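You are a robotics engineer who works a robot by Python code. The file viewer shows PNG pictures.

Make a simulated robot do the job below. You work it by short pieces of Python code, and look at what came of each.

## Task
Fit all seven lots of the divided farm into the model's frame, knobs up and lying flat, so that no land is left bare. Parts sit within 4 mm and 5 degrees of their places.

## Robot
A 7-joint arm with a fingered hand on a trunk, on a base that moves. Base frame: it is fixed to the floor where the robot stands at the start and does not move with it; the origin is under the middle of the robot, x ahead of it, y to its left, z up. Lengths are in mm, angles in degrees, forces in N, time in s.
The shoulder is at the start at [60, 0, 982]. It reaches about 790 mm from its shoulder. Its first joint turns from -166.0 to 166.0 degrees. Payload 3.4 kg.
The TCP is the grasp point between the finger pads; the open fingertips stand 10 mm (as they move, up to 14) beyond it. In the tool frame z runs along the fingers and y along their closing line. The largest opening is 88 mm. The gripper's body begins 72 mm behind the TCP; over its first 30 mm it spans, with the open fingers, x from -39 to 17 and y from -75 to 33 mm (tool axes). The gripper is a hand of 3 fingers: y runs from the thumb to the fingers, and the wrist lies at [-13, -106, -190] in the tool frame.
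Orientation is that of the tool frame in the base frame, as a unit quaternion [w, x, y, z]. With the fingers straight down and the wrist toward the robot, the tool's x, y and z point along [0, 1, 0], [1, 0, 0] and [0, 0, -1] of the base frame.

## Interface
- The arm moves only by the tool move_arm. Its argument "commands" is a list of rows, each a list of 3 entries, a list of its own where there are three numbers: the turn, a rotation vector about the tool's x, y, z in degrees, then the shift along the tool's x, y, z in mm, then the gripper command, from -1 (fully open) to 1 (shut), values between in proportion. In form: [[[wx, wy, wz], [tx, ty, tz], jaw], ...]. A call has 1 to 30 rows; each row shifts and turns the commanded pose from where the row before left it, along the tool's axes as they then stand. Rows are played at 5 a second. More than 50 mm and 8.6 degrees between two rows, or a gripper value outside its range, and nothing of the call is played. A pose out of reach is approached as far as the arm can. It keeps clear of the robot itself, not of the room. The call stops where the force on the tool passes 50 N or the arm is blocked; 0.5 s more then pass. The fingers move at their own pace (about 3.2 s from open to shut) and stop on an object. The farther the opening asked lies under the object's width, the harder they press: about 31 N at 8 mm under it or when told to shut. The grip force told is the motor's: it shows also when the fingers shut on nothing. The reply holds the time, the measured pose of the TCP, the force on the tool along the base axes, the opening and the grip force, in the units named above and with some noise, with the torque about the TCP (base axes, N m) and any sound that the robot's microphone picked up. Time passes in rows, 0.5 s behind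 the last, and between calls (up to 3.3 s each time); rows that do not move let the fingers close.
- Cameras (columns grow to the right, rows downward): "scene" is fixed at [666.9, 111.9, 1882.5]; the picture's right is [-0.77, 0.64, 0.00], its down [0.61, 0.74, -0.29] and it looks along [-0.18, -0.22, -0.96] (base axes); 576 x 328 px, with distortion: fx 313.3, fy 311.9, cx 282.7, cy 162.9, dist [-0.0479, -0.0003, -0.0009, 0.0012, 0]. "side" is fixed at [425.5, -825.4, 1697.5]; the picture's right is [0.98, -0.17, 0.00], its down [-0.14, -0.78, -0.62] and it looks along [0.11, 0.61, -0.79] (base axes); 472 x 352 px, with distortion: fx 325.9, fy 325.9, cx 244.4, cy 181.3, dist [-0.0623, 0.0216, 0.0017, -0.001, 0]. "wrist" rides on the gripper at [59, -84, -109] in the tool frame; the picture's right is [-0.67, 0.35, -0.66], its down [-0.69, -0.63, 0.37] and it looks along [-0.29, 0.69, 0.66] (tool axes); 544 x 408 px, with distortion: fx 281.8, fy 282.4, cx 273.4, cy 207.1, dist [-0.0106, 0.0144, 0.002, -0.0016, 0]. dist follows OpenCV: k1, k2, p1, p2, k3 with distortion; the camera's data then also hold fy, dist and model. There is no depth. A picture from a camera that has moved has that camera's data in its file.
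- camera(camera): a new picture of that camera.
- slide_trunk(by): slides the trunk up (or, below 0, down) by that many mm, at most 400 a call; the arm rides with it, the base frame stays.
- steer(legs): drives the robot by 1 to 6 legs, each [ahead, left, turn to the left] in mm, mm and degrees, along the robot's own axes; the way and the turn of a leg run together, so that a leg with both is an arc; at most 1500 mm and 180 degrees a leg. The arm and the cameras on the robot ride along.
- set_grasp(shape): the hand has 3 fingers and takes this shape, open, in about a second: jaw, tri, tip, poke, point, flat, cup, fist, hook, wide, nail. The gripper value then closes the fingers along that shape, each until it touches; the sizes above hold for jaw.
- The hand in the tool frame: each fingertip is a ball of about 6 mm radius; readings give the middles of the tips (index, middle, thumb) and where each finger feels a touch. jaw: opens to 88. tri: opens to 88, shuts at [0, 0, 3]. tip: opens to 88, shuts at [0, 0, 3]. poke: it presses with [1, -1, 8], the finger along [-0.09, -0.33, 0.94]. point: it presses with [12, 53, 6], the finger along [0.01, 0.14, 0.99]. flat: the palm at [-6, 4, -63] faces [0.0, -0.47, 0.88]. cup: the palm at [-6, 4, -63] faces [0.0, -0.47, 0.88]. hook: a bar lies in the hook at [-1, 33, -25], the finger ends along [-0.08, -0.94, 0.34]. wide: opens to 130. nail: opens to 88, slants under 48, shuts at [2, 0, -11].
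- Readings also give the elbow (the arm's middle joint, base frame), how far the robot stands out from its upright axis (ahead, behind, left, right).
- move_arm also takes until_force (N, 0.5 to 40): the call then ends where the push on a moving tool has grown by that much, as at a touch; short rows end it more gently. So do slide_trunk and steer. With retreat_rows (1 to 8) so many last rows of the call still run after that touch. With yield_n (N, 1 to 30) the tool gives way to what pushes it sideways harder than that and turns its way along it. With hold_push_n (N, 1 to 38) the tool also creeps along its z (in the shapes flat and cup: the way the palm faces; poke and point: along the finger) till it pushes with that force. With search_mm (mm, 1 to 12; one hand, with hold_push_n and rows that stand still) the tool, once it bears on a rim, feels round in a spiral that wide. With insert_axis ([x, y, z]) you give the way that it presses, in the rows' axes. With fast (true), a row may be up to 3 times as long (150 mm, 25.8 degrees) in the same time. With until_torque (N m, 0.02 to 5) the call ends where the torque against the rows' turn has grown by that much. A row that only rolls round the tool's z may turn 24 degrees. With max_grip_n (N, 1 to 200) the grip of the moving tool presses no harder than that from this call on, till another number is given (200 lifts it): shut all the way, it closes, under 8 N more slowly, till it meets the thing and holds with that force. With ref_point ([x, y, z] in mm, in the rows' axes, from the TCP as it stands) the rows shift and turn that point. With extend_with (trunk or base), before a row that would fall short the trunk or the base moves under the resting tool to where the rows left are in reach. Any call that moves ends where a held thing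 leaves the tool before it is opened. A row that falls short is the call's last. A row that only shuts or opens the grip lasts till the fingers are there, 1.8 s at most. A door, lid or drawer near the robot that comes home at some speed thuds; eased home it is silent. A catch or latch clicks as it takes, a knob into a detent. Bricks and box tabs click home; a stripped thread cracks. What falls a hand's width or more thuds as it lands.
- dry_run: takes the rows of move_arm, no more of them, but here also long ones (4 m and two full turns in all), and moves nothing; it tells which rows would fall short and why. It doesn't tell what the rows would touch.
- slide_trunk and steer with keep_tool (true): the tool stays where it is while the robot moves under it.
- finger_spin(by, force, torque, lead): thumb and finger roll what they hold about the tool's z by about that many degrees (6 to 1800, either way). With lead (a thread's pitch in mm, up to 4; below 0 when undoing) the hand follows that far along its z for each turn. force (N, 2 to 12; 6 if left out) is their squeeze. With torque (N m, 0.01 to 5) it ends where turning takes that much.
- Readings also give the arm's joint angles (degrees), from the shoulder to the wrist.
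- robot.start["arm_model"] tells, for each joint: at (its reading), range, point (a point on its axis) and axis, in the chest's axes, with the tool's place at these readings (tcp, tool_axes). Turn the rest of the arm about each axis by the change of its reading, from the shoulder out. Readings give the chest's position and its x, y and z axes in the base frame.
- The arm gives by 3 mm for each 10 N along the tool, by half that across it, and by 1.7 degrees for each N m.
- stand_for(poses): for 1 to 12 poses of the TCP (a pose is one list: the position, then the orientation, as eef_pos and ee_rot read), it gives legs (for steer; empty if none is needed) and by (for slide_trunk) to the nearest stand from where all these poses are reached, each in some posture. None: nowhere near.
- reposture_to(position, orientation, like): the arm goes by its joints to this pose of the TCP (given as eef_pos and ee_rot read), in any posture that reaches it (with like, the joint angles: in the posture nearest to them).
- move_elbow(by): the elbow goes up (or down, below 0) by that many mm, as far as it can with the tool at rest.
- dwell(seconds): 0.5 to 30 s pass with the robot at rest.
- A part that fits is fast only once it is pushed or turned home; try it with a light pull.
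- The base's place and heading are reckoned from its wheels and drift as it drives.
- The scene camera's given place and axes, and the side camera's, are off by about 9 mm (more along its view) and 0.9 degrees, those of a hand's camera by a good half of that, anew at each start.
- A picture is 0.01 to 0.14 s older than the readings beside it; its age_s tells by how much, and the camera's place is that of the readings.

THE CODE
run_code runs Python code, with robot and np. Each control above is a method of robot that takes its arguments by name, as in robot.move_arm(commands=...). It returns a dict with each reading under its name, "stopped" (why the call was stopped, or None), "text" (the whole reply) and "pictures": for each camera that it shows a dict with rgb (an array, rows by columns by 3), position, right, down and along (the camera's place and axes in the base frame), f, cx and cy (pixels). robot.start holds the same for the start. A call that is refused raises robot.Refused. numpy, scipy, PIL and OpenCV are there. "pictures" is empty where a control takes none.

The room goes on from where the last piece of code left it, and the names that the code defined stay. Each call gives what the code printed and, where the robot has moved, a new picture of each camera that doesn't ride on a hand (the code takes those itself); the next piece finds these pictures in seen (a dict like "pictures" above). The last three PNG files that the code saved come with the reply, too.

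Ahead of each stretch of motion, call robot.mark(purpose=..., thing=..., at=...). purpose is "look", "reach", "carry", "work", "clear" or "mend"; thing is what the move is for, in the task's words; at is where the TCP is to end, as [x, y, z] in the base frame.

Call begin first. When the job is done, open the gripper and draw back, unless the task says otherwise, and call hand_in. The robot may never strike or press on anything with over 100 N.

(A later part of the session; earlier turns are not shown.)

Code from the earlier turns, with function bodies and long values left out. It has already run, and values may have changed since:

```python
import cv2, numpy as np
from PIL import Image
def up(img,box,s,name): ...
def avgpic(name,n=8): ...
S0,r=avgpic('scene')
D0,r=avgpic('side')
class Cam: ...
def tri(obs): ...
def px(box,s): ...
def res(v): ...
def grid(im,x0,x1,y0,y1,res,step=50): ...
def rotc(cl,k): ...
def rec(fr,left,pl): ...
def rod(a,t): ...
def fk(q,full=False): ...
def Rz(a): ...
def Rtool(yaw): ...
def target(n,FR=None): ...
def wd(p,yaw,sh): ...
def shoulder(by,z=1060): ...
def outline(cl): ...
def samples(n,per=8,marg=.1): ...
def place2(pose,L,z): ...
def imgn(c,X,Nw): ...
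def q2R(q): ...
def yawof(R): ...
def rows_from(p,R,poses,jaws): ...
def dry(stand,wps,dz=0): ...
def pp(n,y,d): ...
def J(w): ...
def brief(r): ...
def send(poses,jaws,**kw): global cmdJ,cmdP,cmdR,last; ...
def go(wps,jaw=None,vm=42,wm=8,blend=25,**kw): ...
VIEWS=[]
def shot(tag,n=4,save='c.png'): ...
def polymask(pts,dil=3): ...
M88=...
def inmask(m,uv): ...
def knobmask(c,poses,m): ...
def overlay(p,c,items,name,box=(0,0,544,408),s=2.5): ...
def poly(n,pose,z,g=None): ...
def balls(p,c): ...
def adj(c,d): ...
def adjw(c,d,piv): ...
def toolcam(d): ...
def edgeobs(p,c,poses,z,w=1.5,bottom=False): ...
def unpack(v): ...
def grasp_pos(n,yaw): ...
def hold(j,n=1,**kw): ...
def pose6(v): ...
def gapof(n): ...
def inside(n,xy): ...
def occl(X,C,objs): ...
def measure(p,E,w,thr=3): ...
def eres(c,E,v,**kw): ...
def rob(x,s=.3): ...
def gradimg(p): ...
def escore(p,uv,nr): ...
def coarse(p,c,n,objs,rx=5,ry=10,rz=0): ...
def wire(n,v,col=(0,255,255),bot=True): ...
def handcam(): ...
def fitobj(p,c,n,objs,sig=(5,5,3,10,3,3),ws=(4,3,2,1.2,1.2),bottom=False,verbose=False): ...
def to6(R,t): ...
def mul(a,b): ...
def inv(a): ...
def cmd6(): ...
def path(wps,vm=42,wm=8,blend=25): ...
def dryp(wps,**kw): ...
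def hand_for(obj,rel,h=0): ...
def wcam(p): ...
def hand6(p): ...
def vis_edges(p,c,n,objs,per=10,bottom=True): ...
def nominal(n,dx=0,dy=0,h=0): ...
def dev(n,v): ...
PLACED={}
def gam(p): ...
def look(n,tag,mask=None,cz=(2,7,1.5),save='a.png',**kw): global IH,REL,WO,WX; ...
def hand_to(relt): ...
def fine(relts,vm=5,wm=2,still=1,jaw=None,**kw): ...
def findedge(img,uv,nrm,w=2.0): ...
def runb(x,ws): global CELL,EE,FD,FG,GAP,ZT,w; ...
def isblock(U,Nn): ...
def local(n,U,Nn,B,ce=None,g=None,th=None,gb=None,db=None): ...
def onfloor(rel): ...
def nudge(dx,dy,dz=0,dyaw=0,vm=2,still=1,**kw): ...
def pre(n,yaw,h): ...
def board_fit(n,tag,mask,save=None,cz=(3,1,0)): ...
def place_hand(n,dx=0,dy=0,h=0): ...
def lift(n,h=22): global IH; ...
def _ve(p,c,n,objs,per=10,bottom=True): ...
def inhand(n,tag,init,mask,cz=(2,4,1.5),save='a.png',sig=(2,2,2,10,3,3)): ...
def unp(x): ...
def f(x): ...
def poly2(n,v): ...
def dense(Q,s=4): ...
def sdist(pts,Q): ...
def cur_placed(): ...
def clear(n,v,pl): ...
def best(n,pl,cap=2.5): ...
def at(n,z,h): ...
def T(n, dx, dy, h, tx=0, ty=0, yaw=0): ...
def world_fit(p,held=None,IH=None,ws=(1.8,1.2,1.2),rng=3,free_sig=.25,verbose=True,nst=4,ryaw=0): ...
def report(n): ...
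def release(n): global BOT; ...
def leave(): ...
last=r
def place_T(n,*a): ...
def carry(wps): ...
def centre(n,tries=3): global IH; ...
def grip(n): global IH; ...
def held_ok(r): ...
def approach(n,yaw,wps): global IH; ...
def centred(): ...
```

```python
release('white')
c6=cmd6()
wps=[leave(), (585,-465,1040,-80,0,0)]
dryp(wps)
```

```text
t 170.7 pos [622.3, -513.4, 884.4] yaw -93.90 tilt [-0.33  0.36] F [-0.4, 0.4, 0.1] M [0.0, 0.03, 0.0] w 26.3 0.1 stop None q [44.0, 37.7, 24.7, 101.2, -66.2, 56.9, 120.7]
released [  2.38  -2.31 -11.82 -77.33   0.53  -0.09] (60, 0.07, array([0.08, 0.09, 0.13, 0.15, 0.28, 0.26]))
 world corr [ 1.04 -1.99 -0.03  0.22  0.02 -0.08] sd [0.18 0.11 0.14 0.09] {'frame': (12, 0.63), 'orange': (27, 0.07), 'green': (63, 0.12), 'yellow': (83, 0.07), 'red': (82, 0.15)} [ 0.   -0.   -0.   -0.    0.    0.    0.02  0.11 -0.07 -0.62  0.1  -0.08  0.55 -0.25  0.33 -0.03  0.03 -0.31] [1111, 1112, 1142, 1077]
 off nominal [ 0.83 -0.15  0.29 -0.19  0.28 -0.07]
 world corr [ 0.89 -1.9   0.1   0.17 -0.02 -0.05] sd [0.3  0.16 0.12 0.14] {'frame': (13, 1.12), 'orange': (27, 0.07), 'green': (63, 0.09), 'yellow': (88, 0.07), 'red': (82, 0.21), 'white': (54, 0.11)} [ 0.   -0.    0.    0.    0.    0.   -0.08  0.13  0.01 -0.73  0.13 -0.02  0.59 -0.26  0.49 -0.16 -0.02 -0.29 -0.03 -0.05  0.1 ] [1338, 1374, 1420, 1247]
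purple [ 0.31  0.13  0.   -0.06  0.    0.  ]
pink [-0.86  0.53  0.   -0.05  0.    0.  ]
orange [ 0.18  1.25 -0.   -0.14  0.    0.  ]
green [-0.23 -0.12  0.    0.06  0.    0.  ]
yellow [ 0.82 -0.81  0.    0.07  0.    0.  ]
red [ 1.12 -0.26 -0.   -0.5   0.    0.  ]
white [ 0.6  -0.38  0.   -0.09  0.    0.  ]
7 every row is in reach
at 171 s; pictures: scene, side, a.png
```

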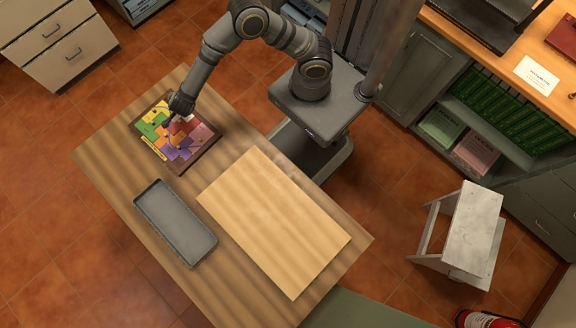

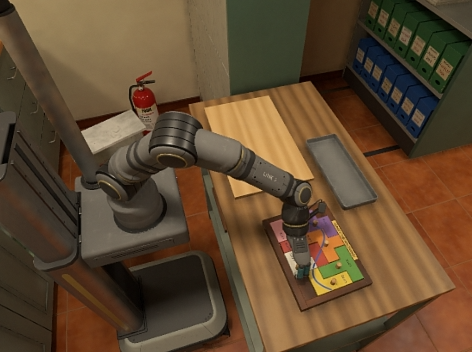

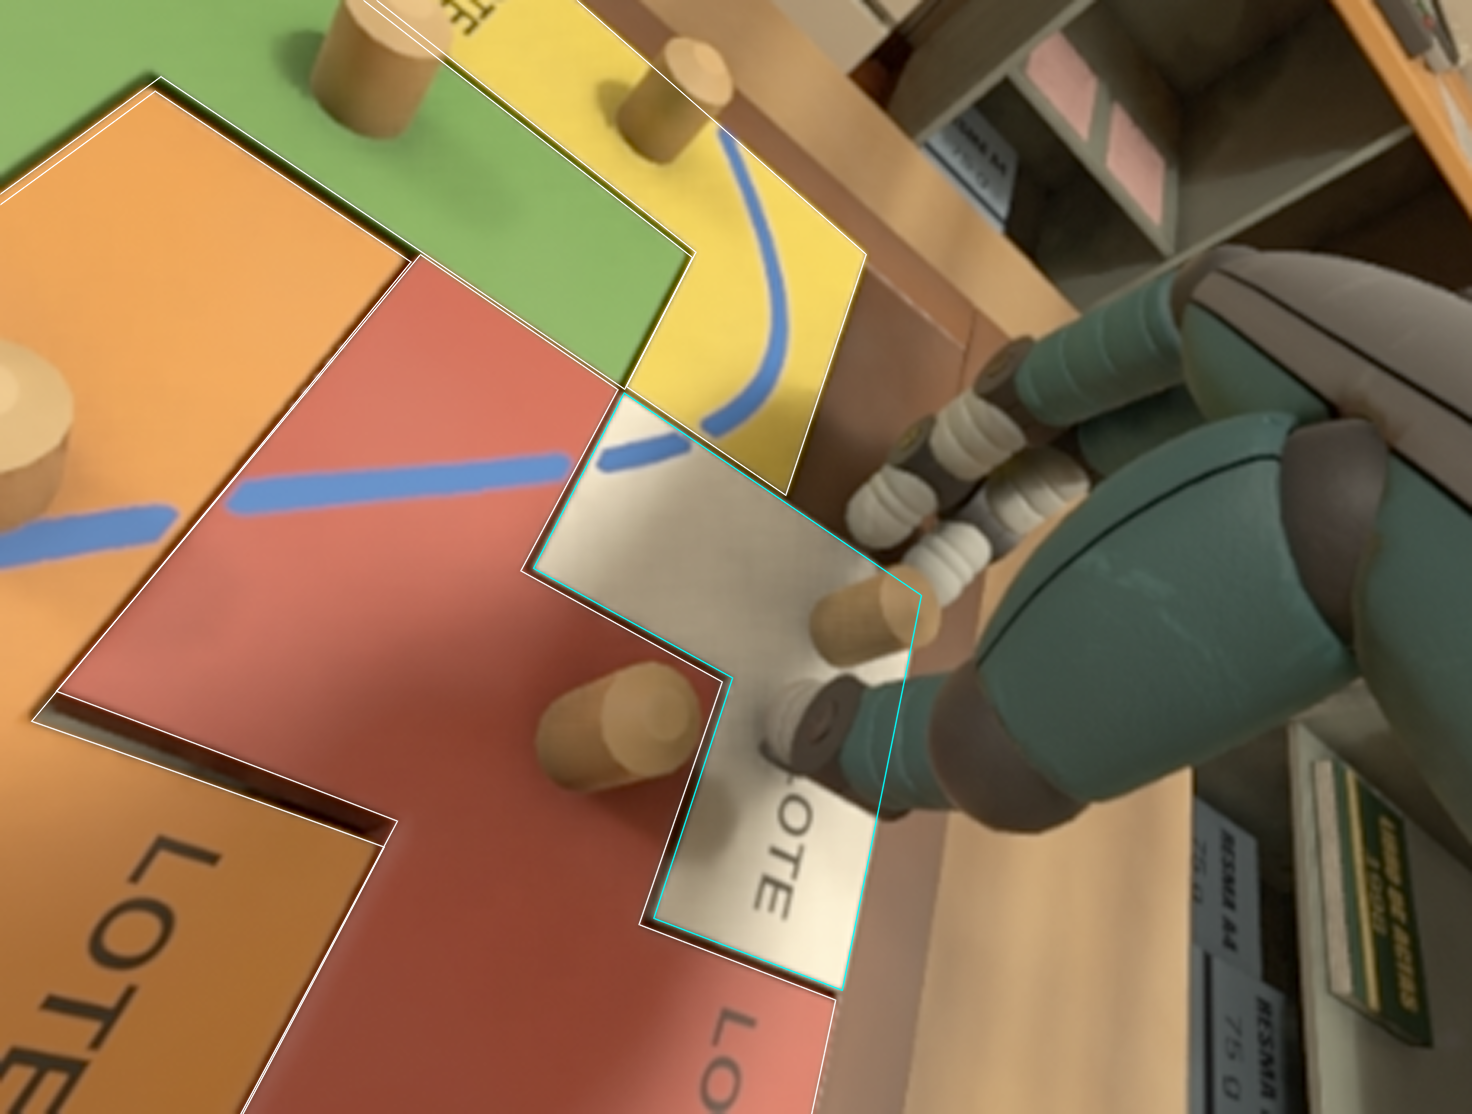

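```python
end=(565,-370,1030,-60,0,0)
wps=[leave(), end]
ok=dryp(wps,blend=20)
ps=path(wps,blend=20)
z0=cmd6()[2]
jaws=[J(26) if p[0][2]<z0+45 else -1 for p in ps]
for p,j in zip(ps,jaws): print(np.round(p[0],1), round(j,2))
if ok:
    robot.mark(purpose='clear',thing='white lot',at=list(end[:3]))
    r=send(ps,jaws)
    p=shot('final',save='c.png')
    s,_=avgpic('scene'); up(s['rgb'],(110,70,240,190),8,'a.png')
    d,_=avgpic('side'); up(d['rgb'],(250,190,385,320),8,'b.png')
```

```text
8 every row is in reach
[ 622.9 -513.5  899.2] 0.41
[ 622.8 -513.4  924.7] 0.41
[ 614.7 -493.3  953.9] -1
[ 602.3 -462.5  972.9] -1
[ 589.9 -431.7  992. ] -1
[ 577.4 -400.8 1011. ] -1
[ 569.1 -380.3 1023.7] -1
[ 565. -370. 1030.] -1
t 172.8 pos [563.7, -370.7, 1028.5] yaw -59.98 tilt [0. 0.] F [-0.4, 0.3, -0.1] M [0.03, -0.02, -0.01] w 82.2 0.1 stop None q [44.0, -10.3, 35.0, 128.6, -36.5, 45.1, 81.3]
at 173 s; pictures: scene, side, c.png, a.png, b.png
```

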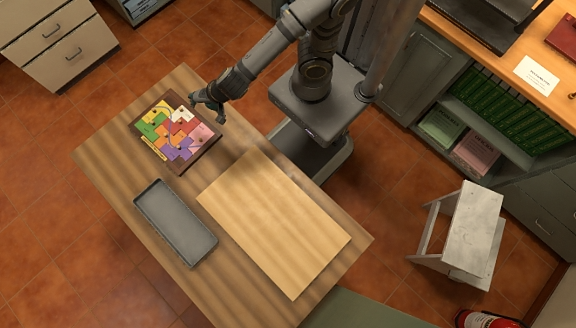

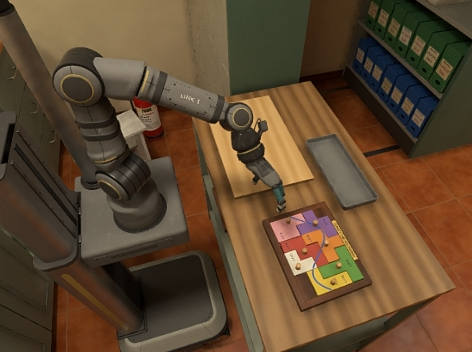

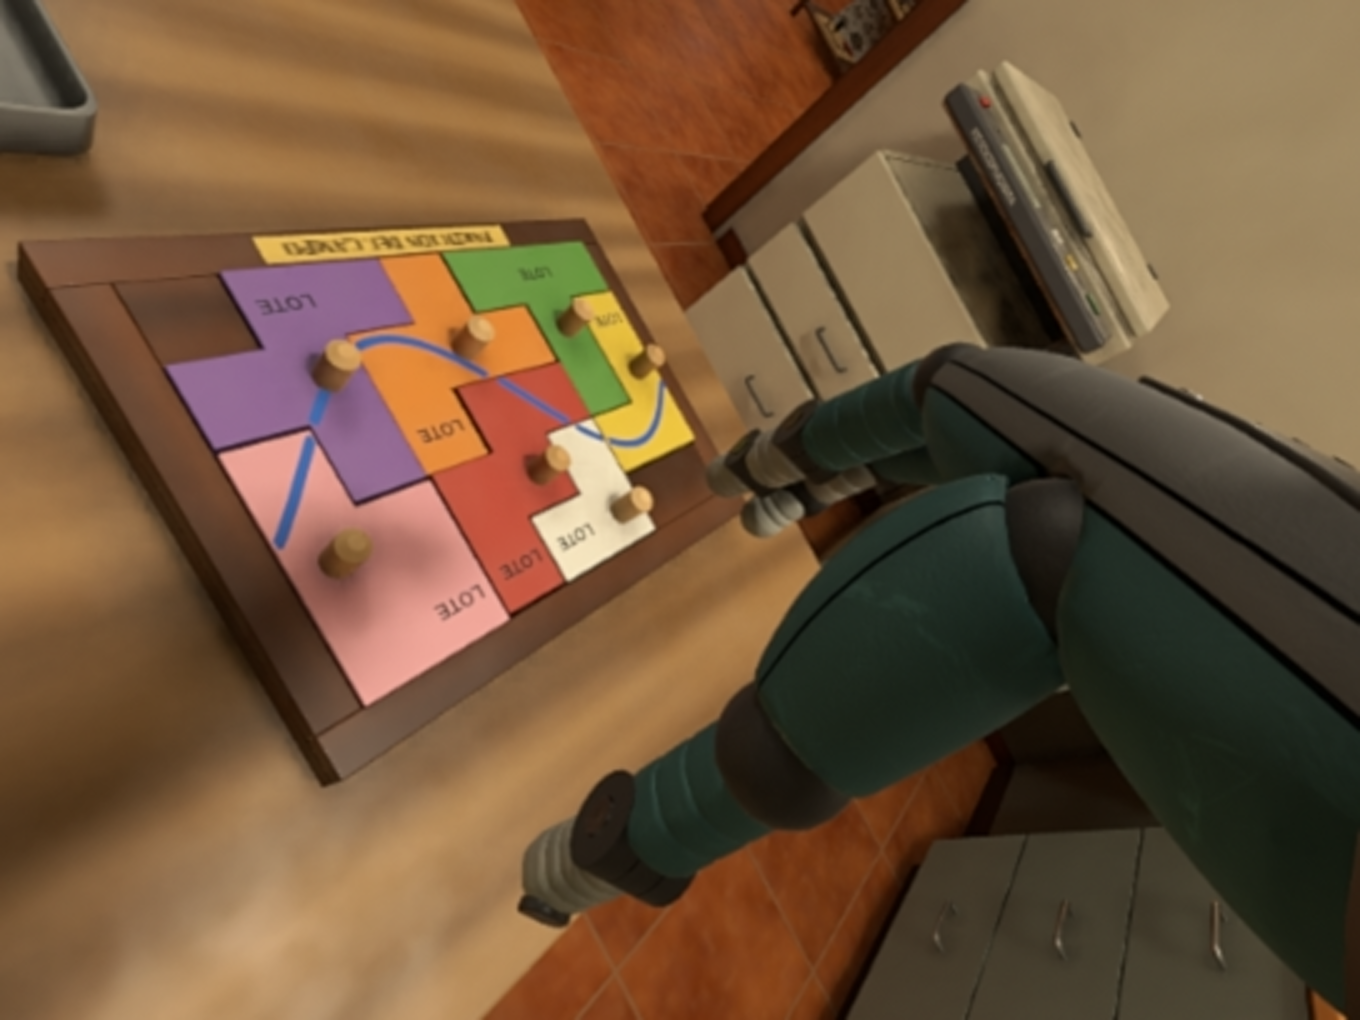

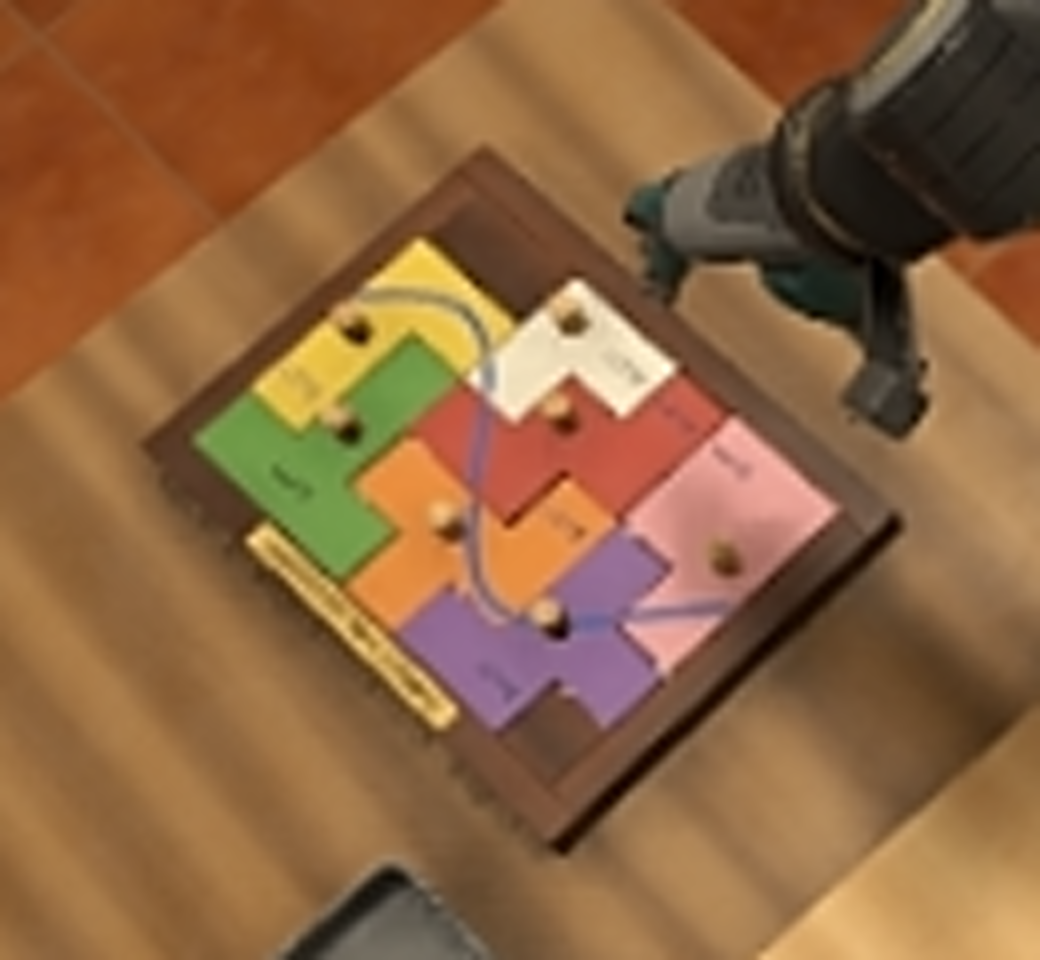

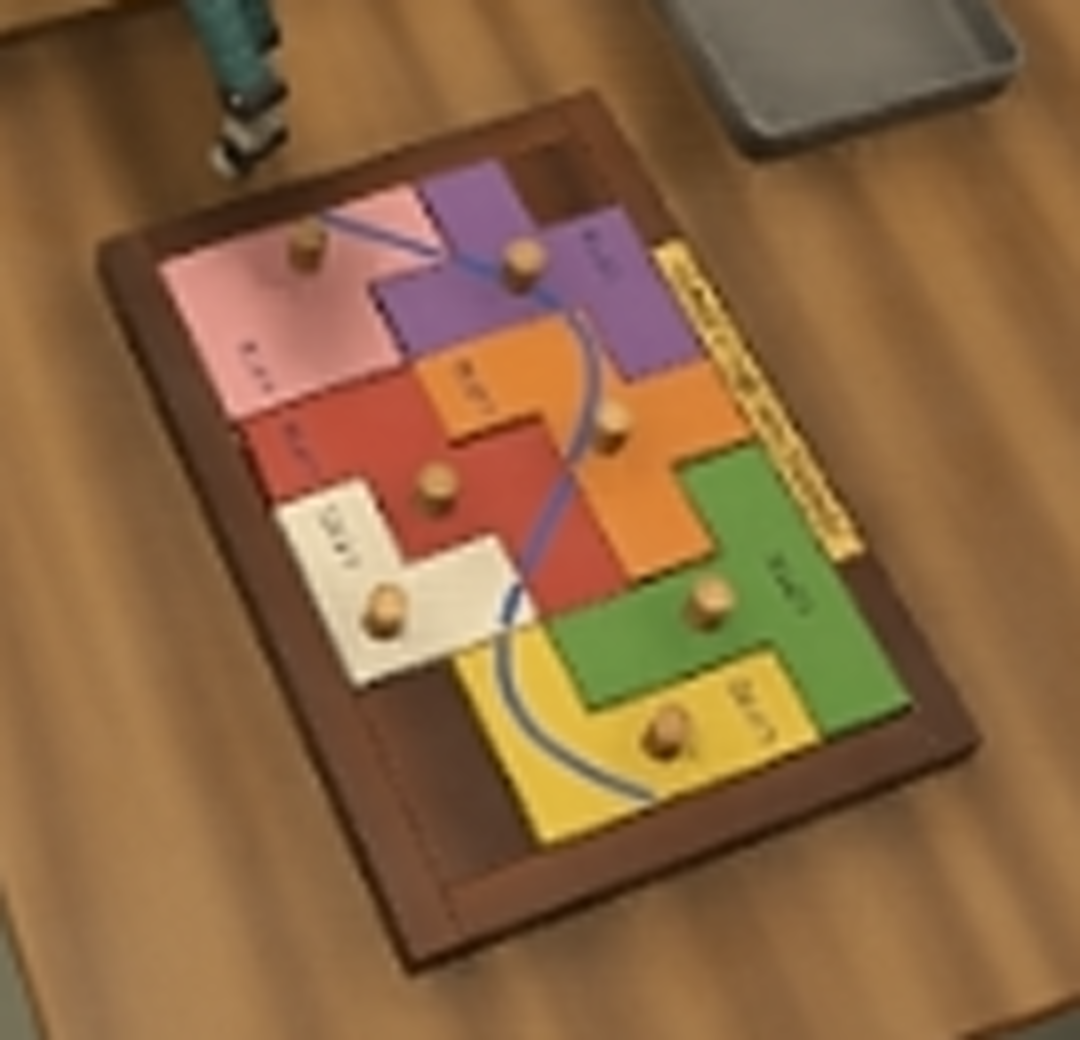

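```python
p=VIEWS[-1]; p['mask']=M88
try:
    o,x=world_fit(p,free_sig=1.5)
    for k in PLACED: print(k,dev(k,mul(inv(o['frame']),o[k])).round(2))
except Exception as e:
    print('fit failed',e)
def rgb(a): return a['rgb'] if isinstance(a,dict) else a
A=np.vstack([rgb(S0),s['rgb']]); Image.fromarray(cv2.resize(A.astype(np.uint8),None,fx=2,fy=2,interpolation=cv2.INTER_CUBIC)).save('b.png')
B=np.hstack([rgb(D0)[70:330,180:460],d['rgb'][70:330,180:460]]); Image.fromarray(cv2.resize(B.astype(np.uint8),None,fx=3,fy=3,interpolation=cv2.INTER_CUBIC)).save('c.png')
```

```text
world corr [ 0.81 -0.49  0.87 -0.01  0.01  0.04] sd [0.29 0.61 0.4  0.09] {'frame': (54, 0.12), 'purple': (106, 0.17), 'pink': (100, 0.05), 'orange': (98, 0.21), 'green': (95, 0.24), 'yellow': (62, 0.05), 'red': (81, 0.21), 'white': (64, 0.08)} [-0.5  -0.03  0.81 -0.91 -0.34  0.3  -0.18 -0.02  0.58  0.27 -0.28 -0.34 -0.14 -0.71  0.69 -0.13  1.63  0.83 -0.72 -0.57  0.32] [2653, 2625, 2666, 2600]
purple [-0.2   0.1   0.    0.75  0.   -0.  ]
pink [-1.78  0.19  0.    0.25  0.   -0.  ]
orange [ 0.08  1.1   0.    0.43  0.   -0.  ]
green [ 0.77 -0.52  0.   -0.26  0.    0.  ]
yellow [ 0.09 -1.27  0.    0.26  0.    0.  ]
red [1.14 1.38 0.   0.62 0.   0.  ]
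white [-0.12 -0.95  0.    0.24  0.   -0.  ]
at 173 s; pictures: b.png, c.png
```

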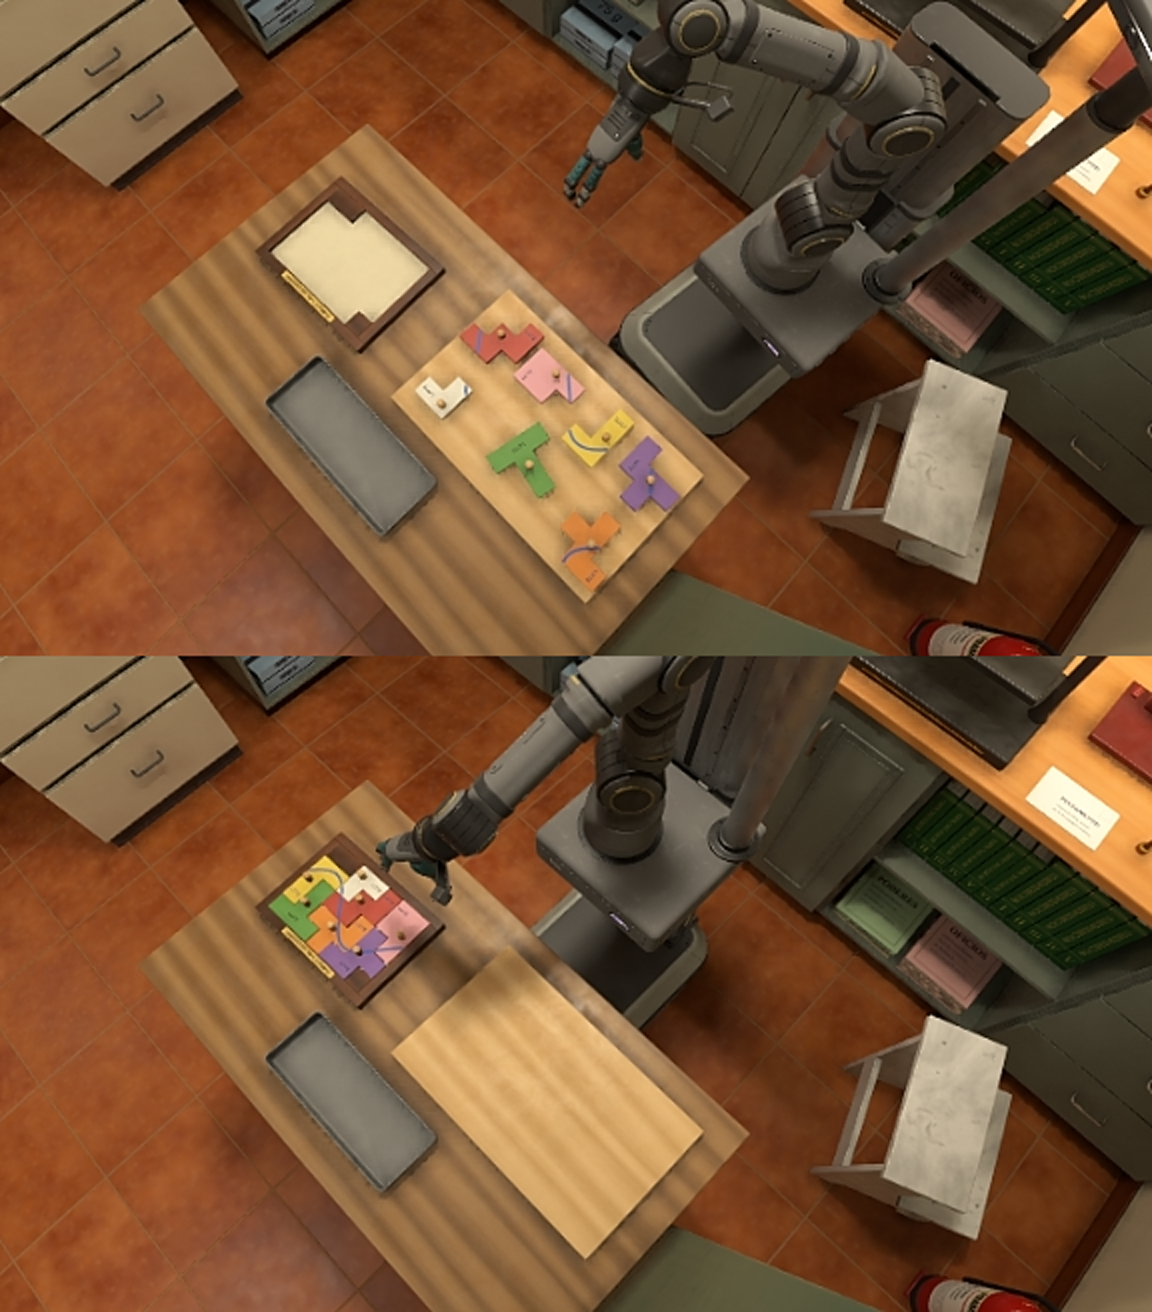

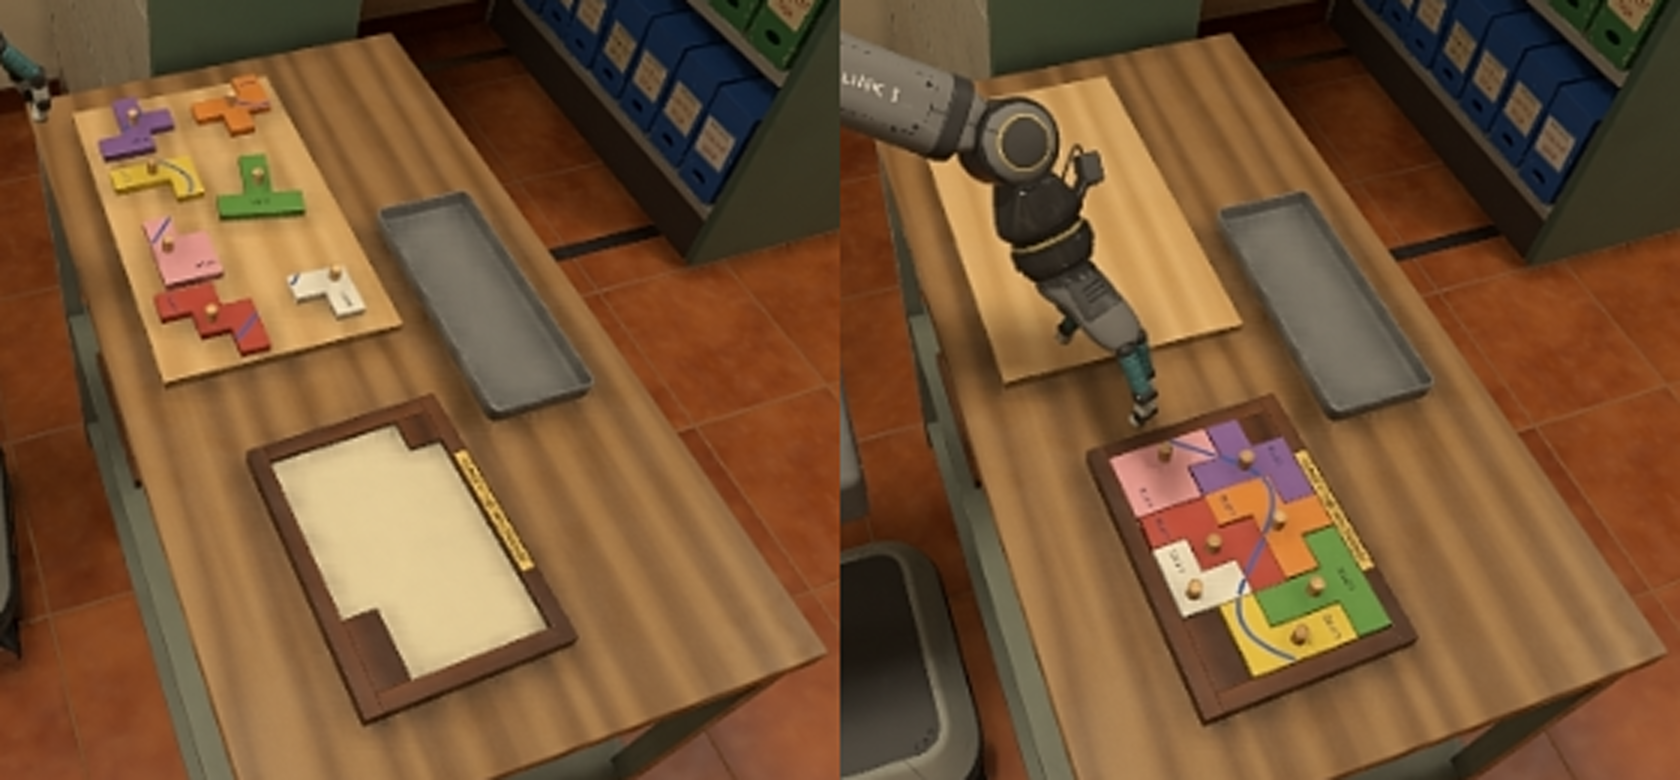

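Request:
hand_in()

```text
Handed in.
```

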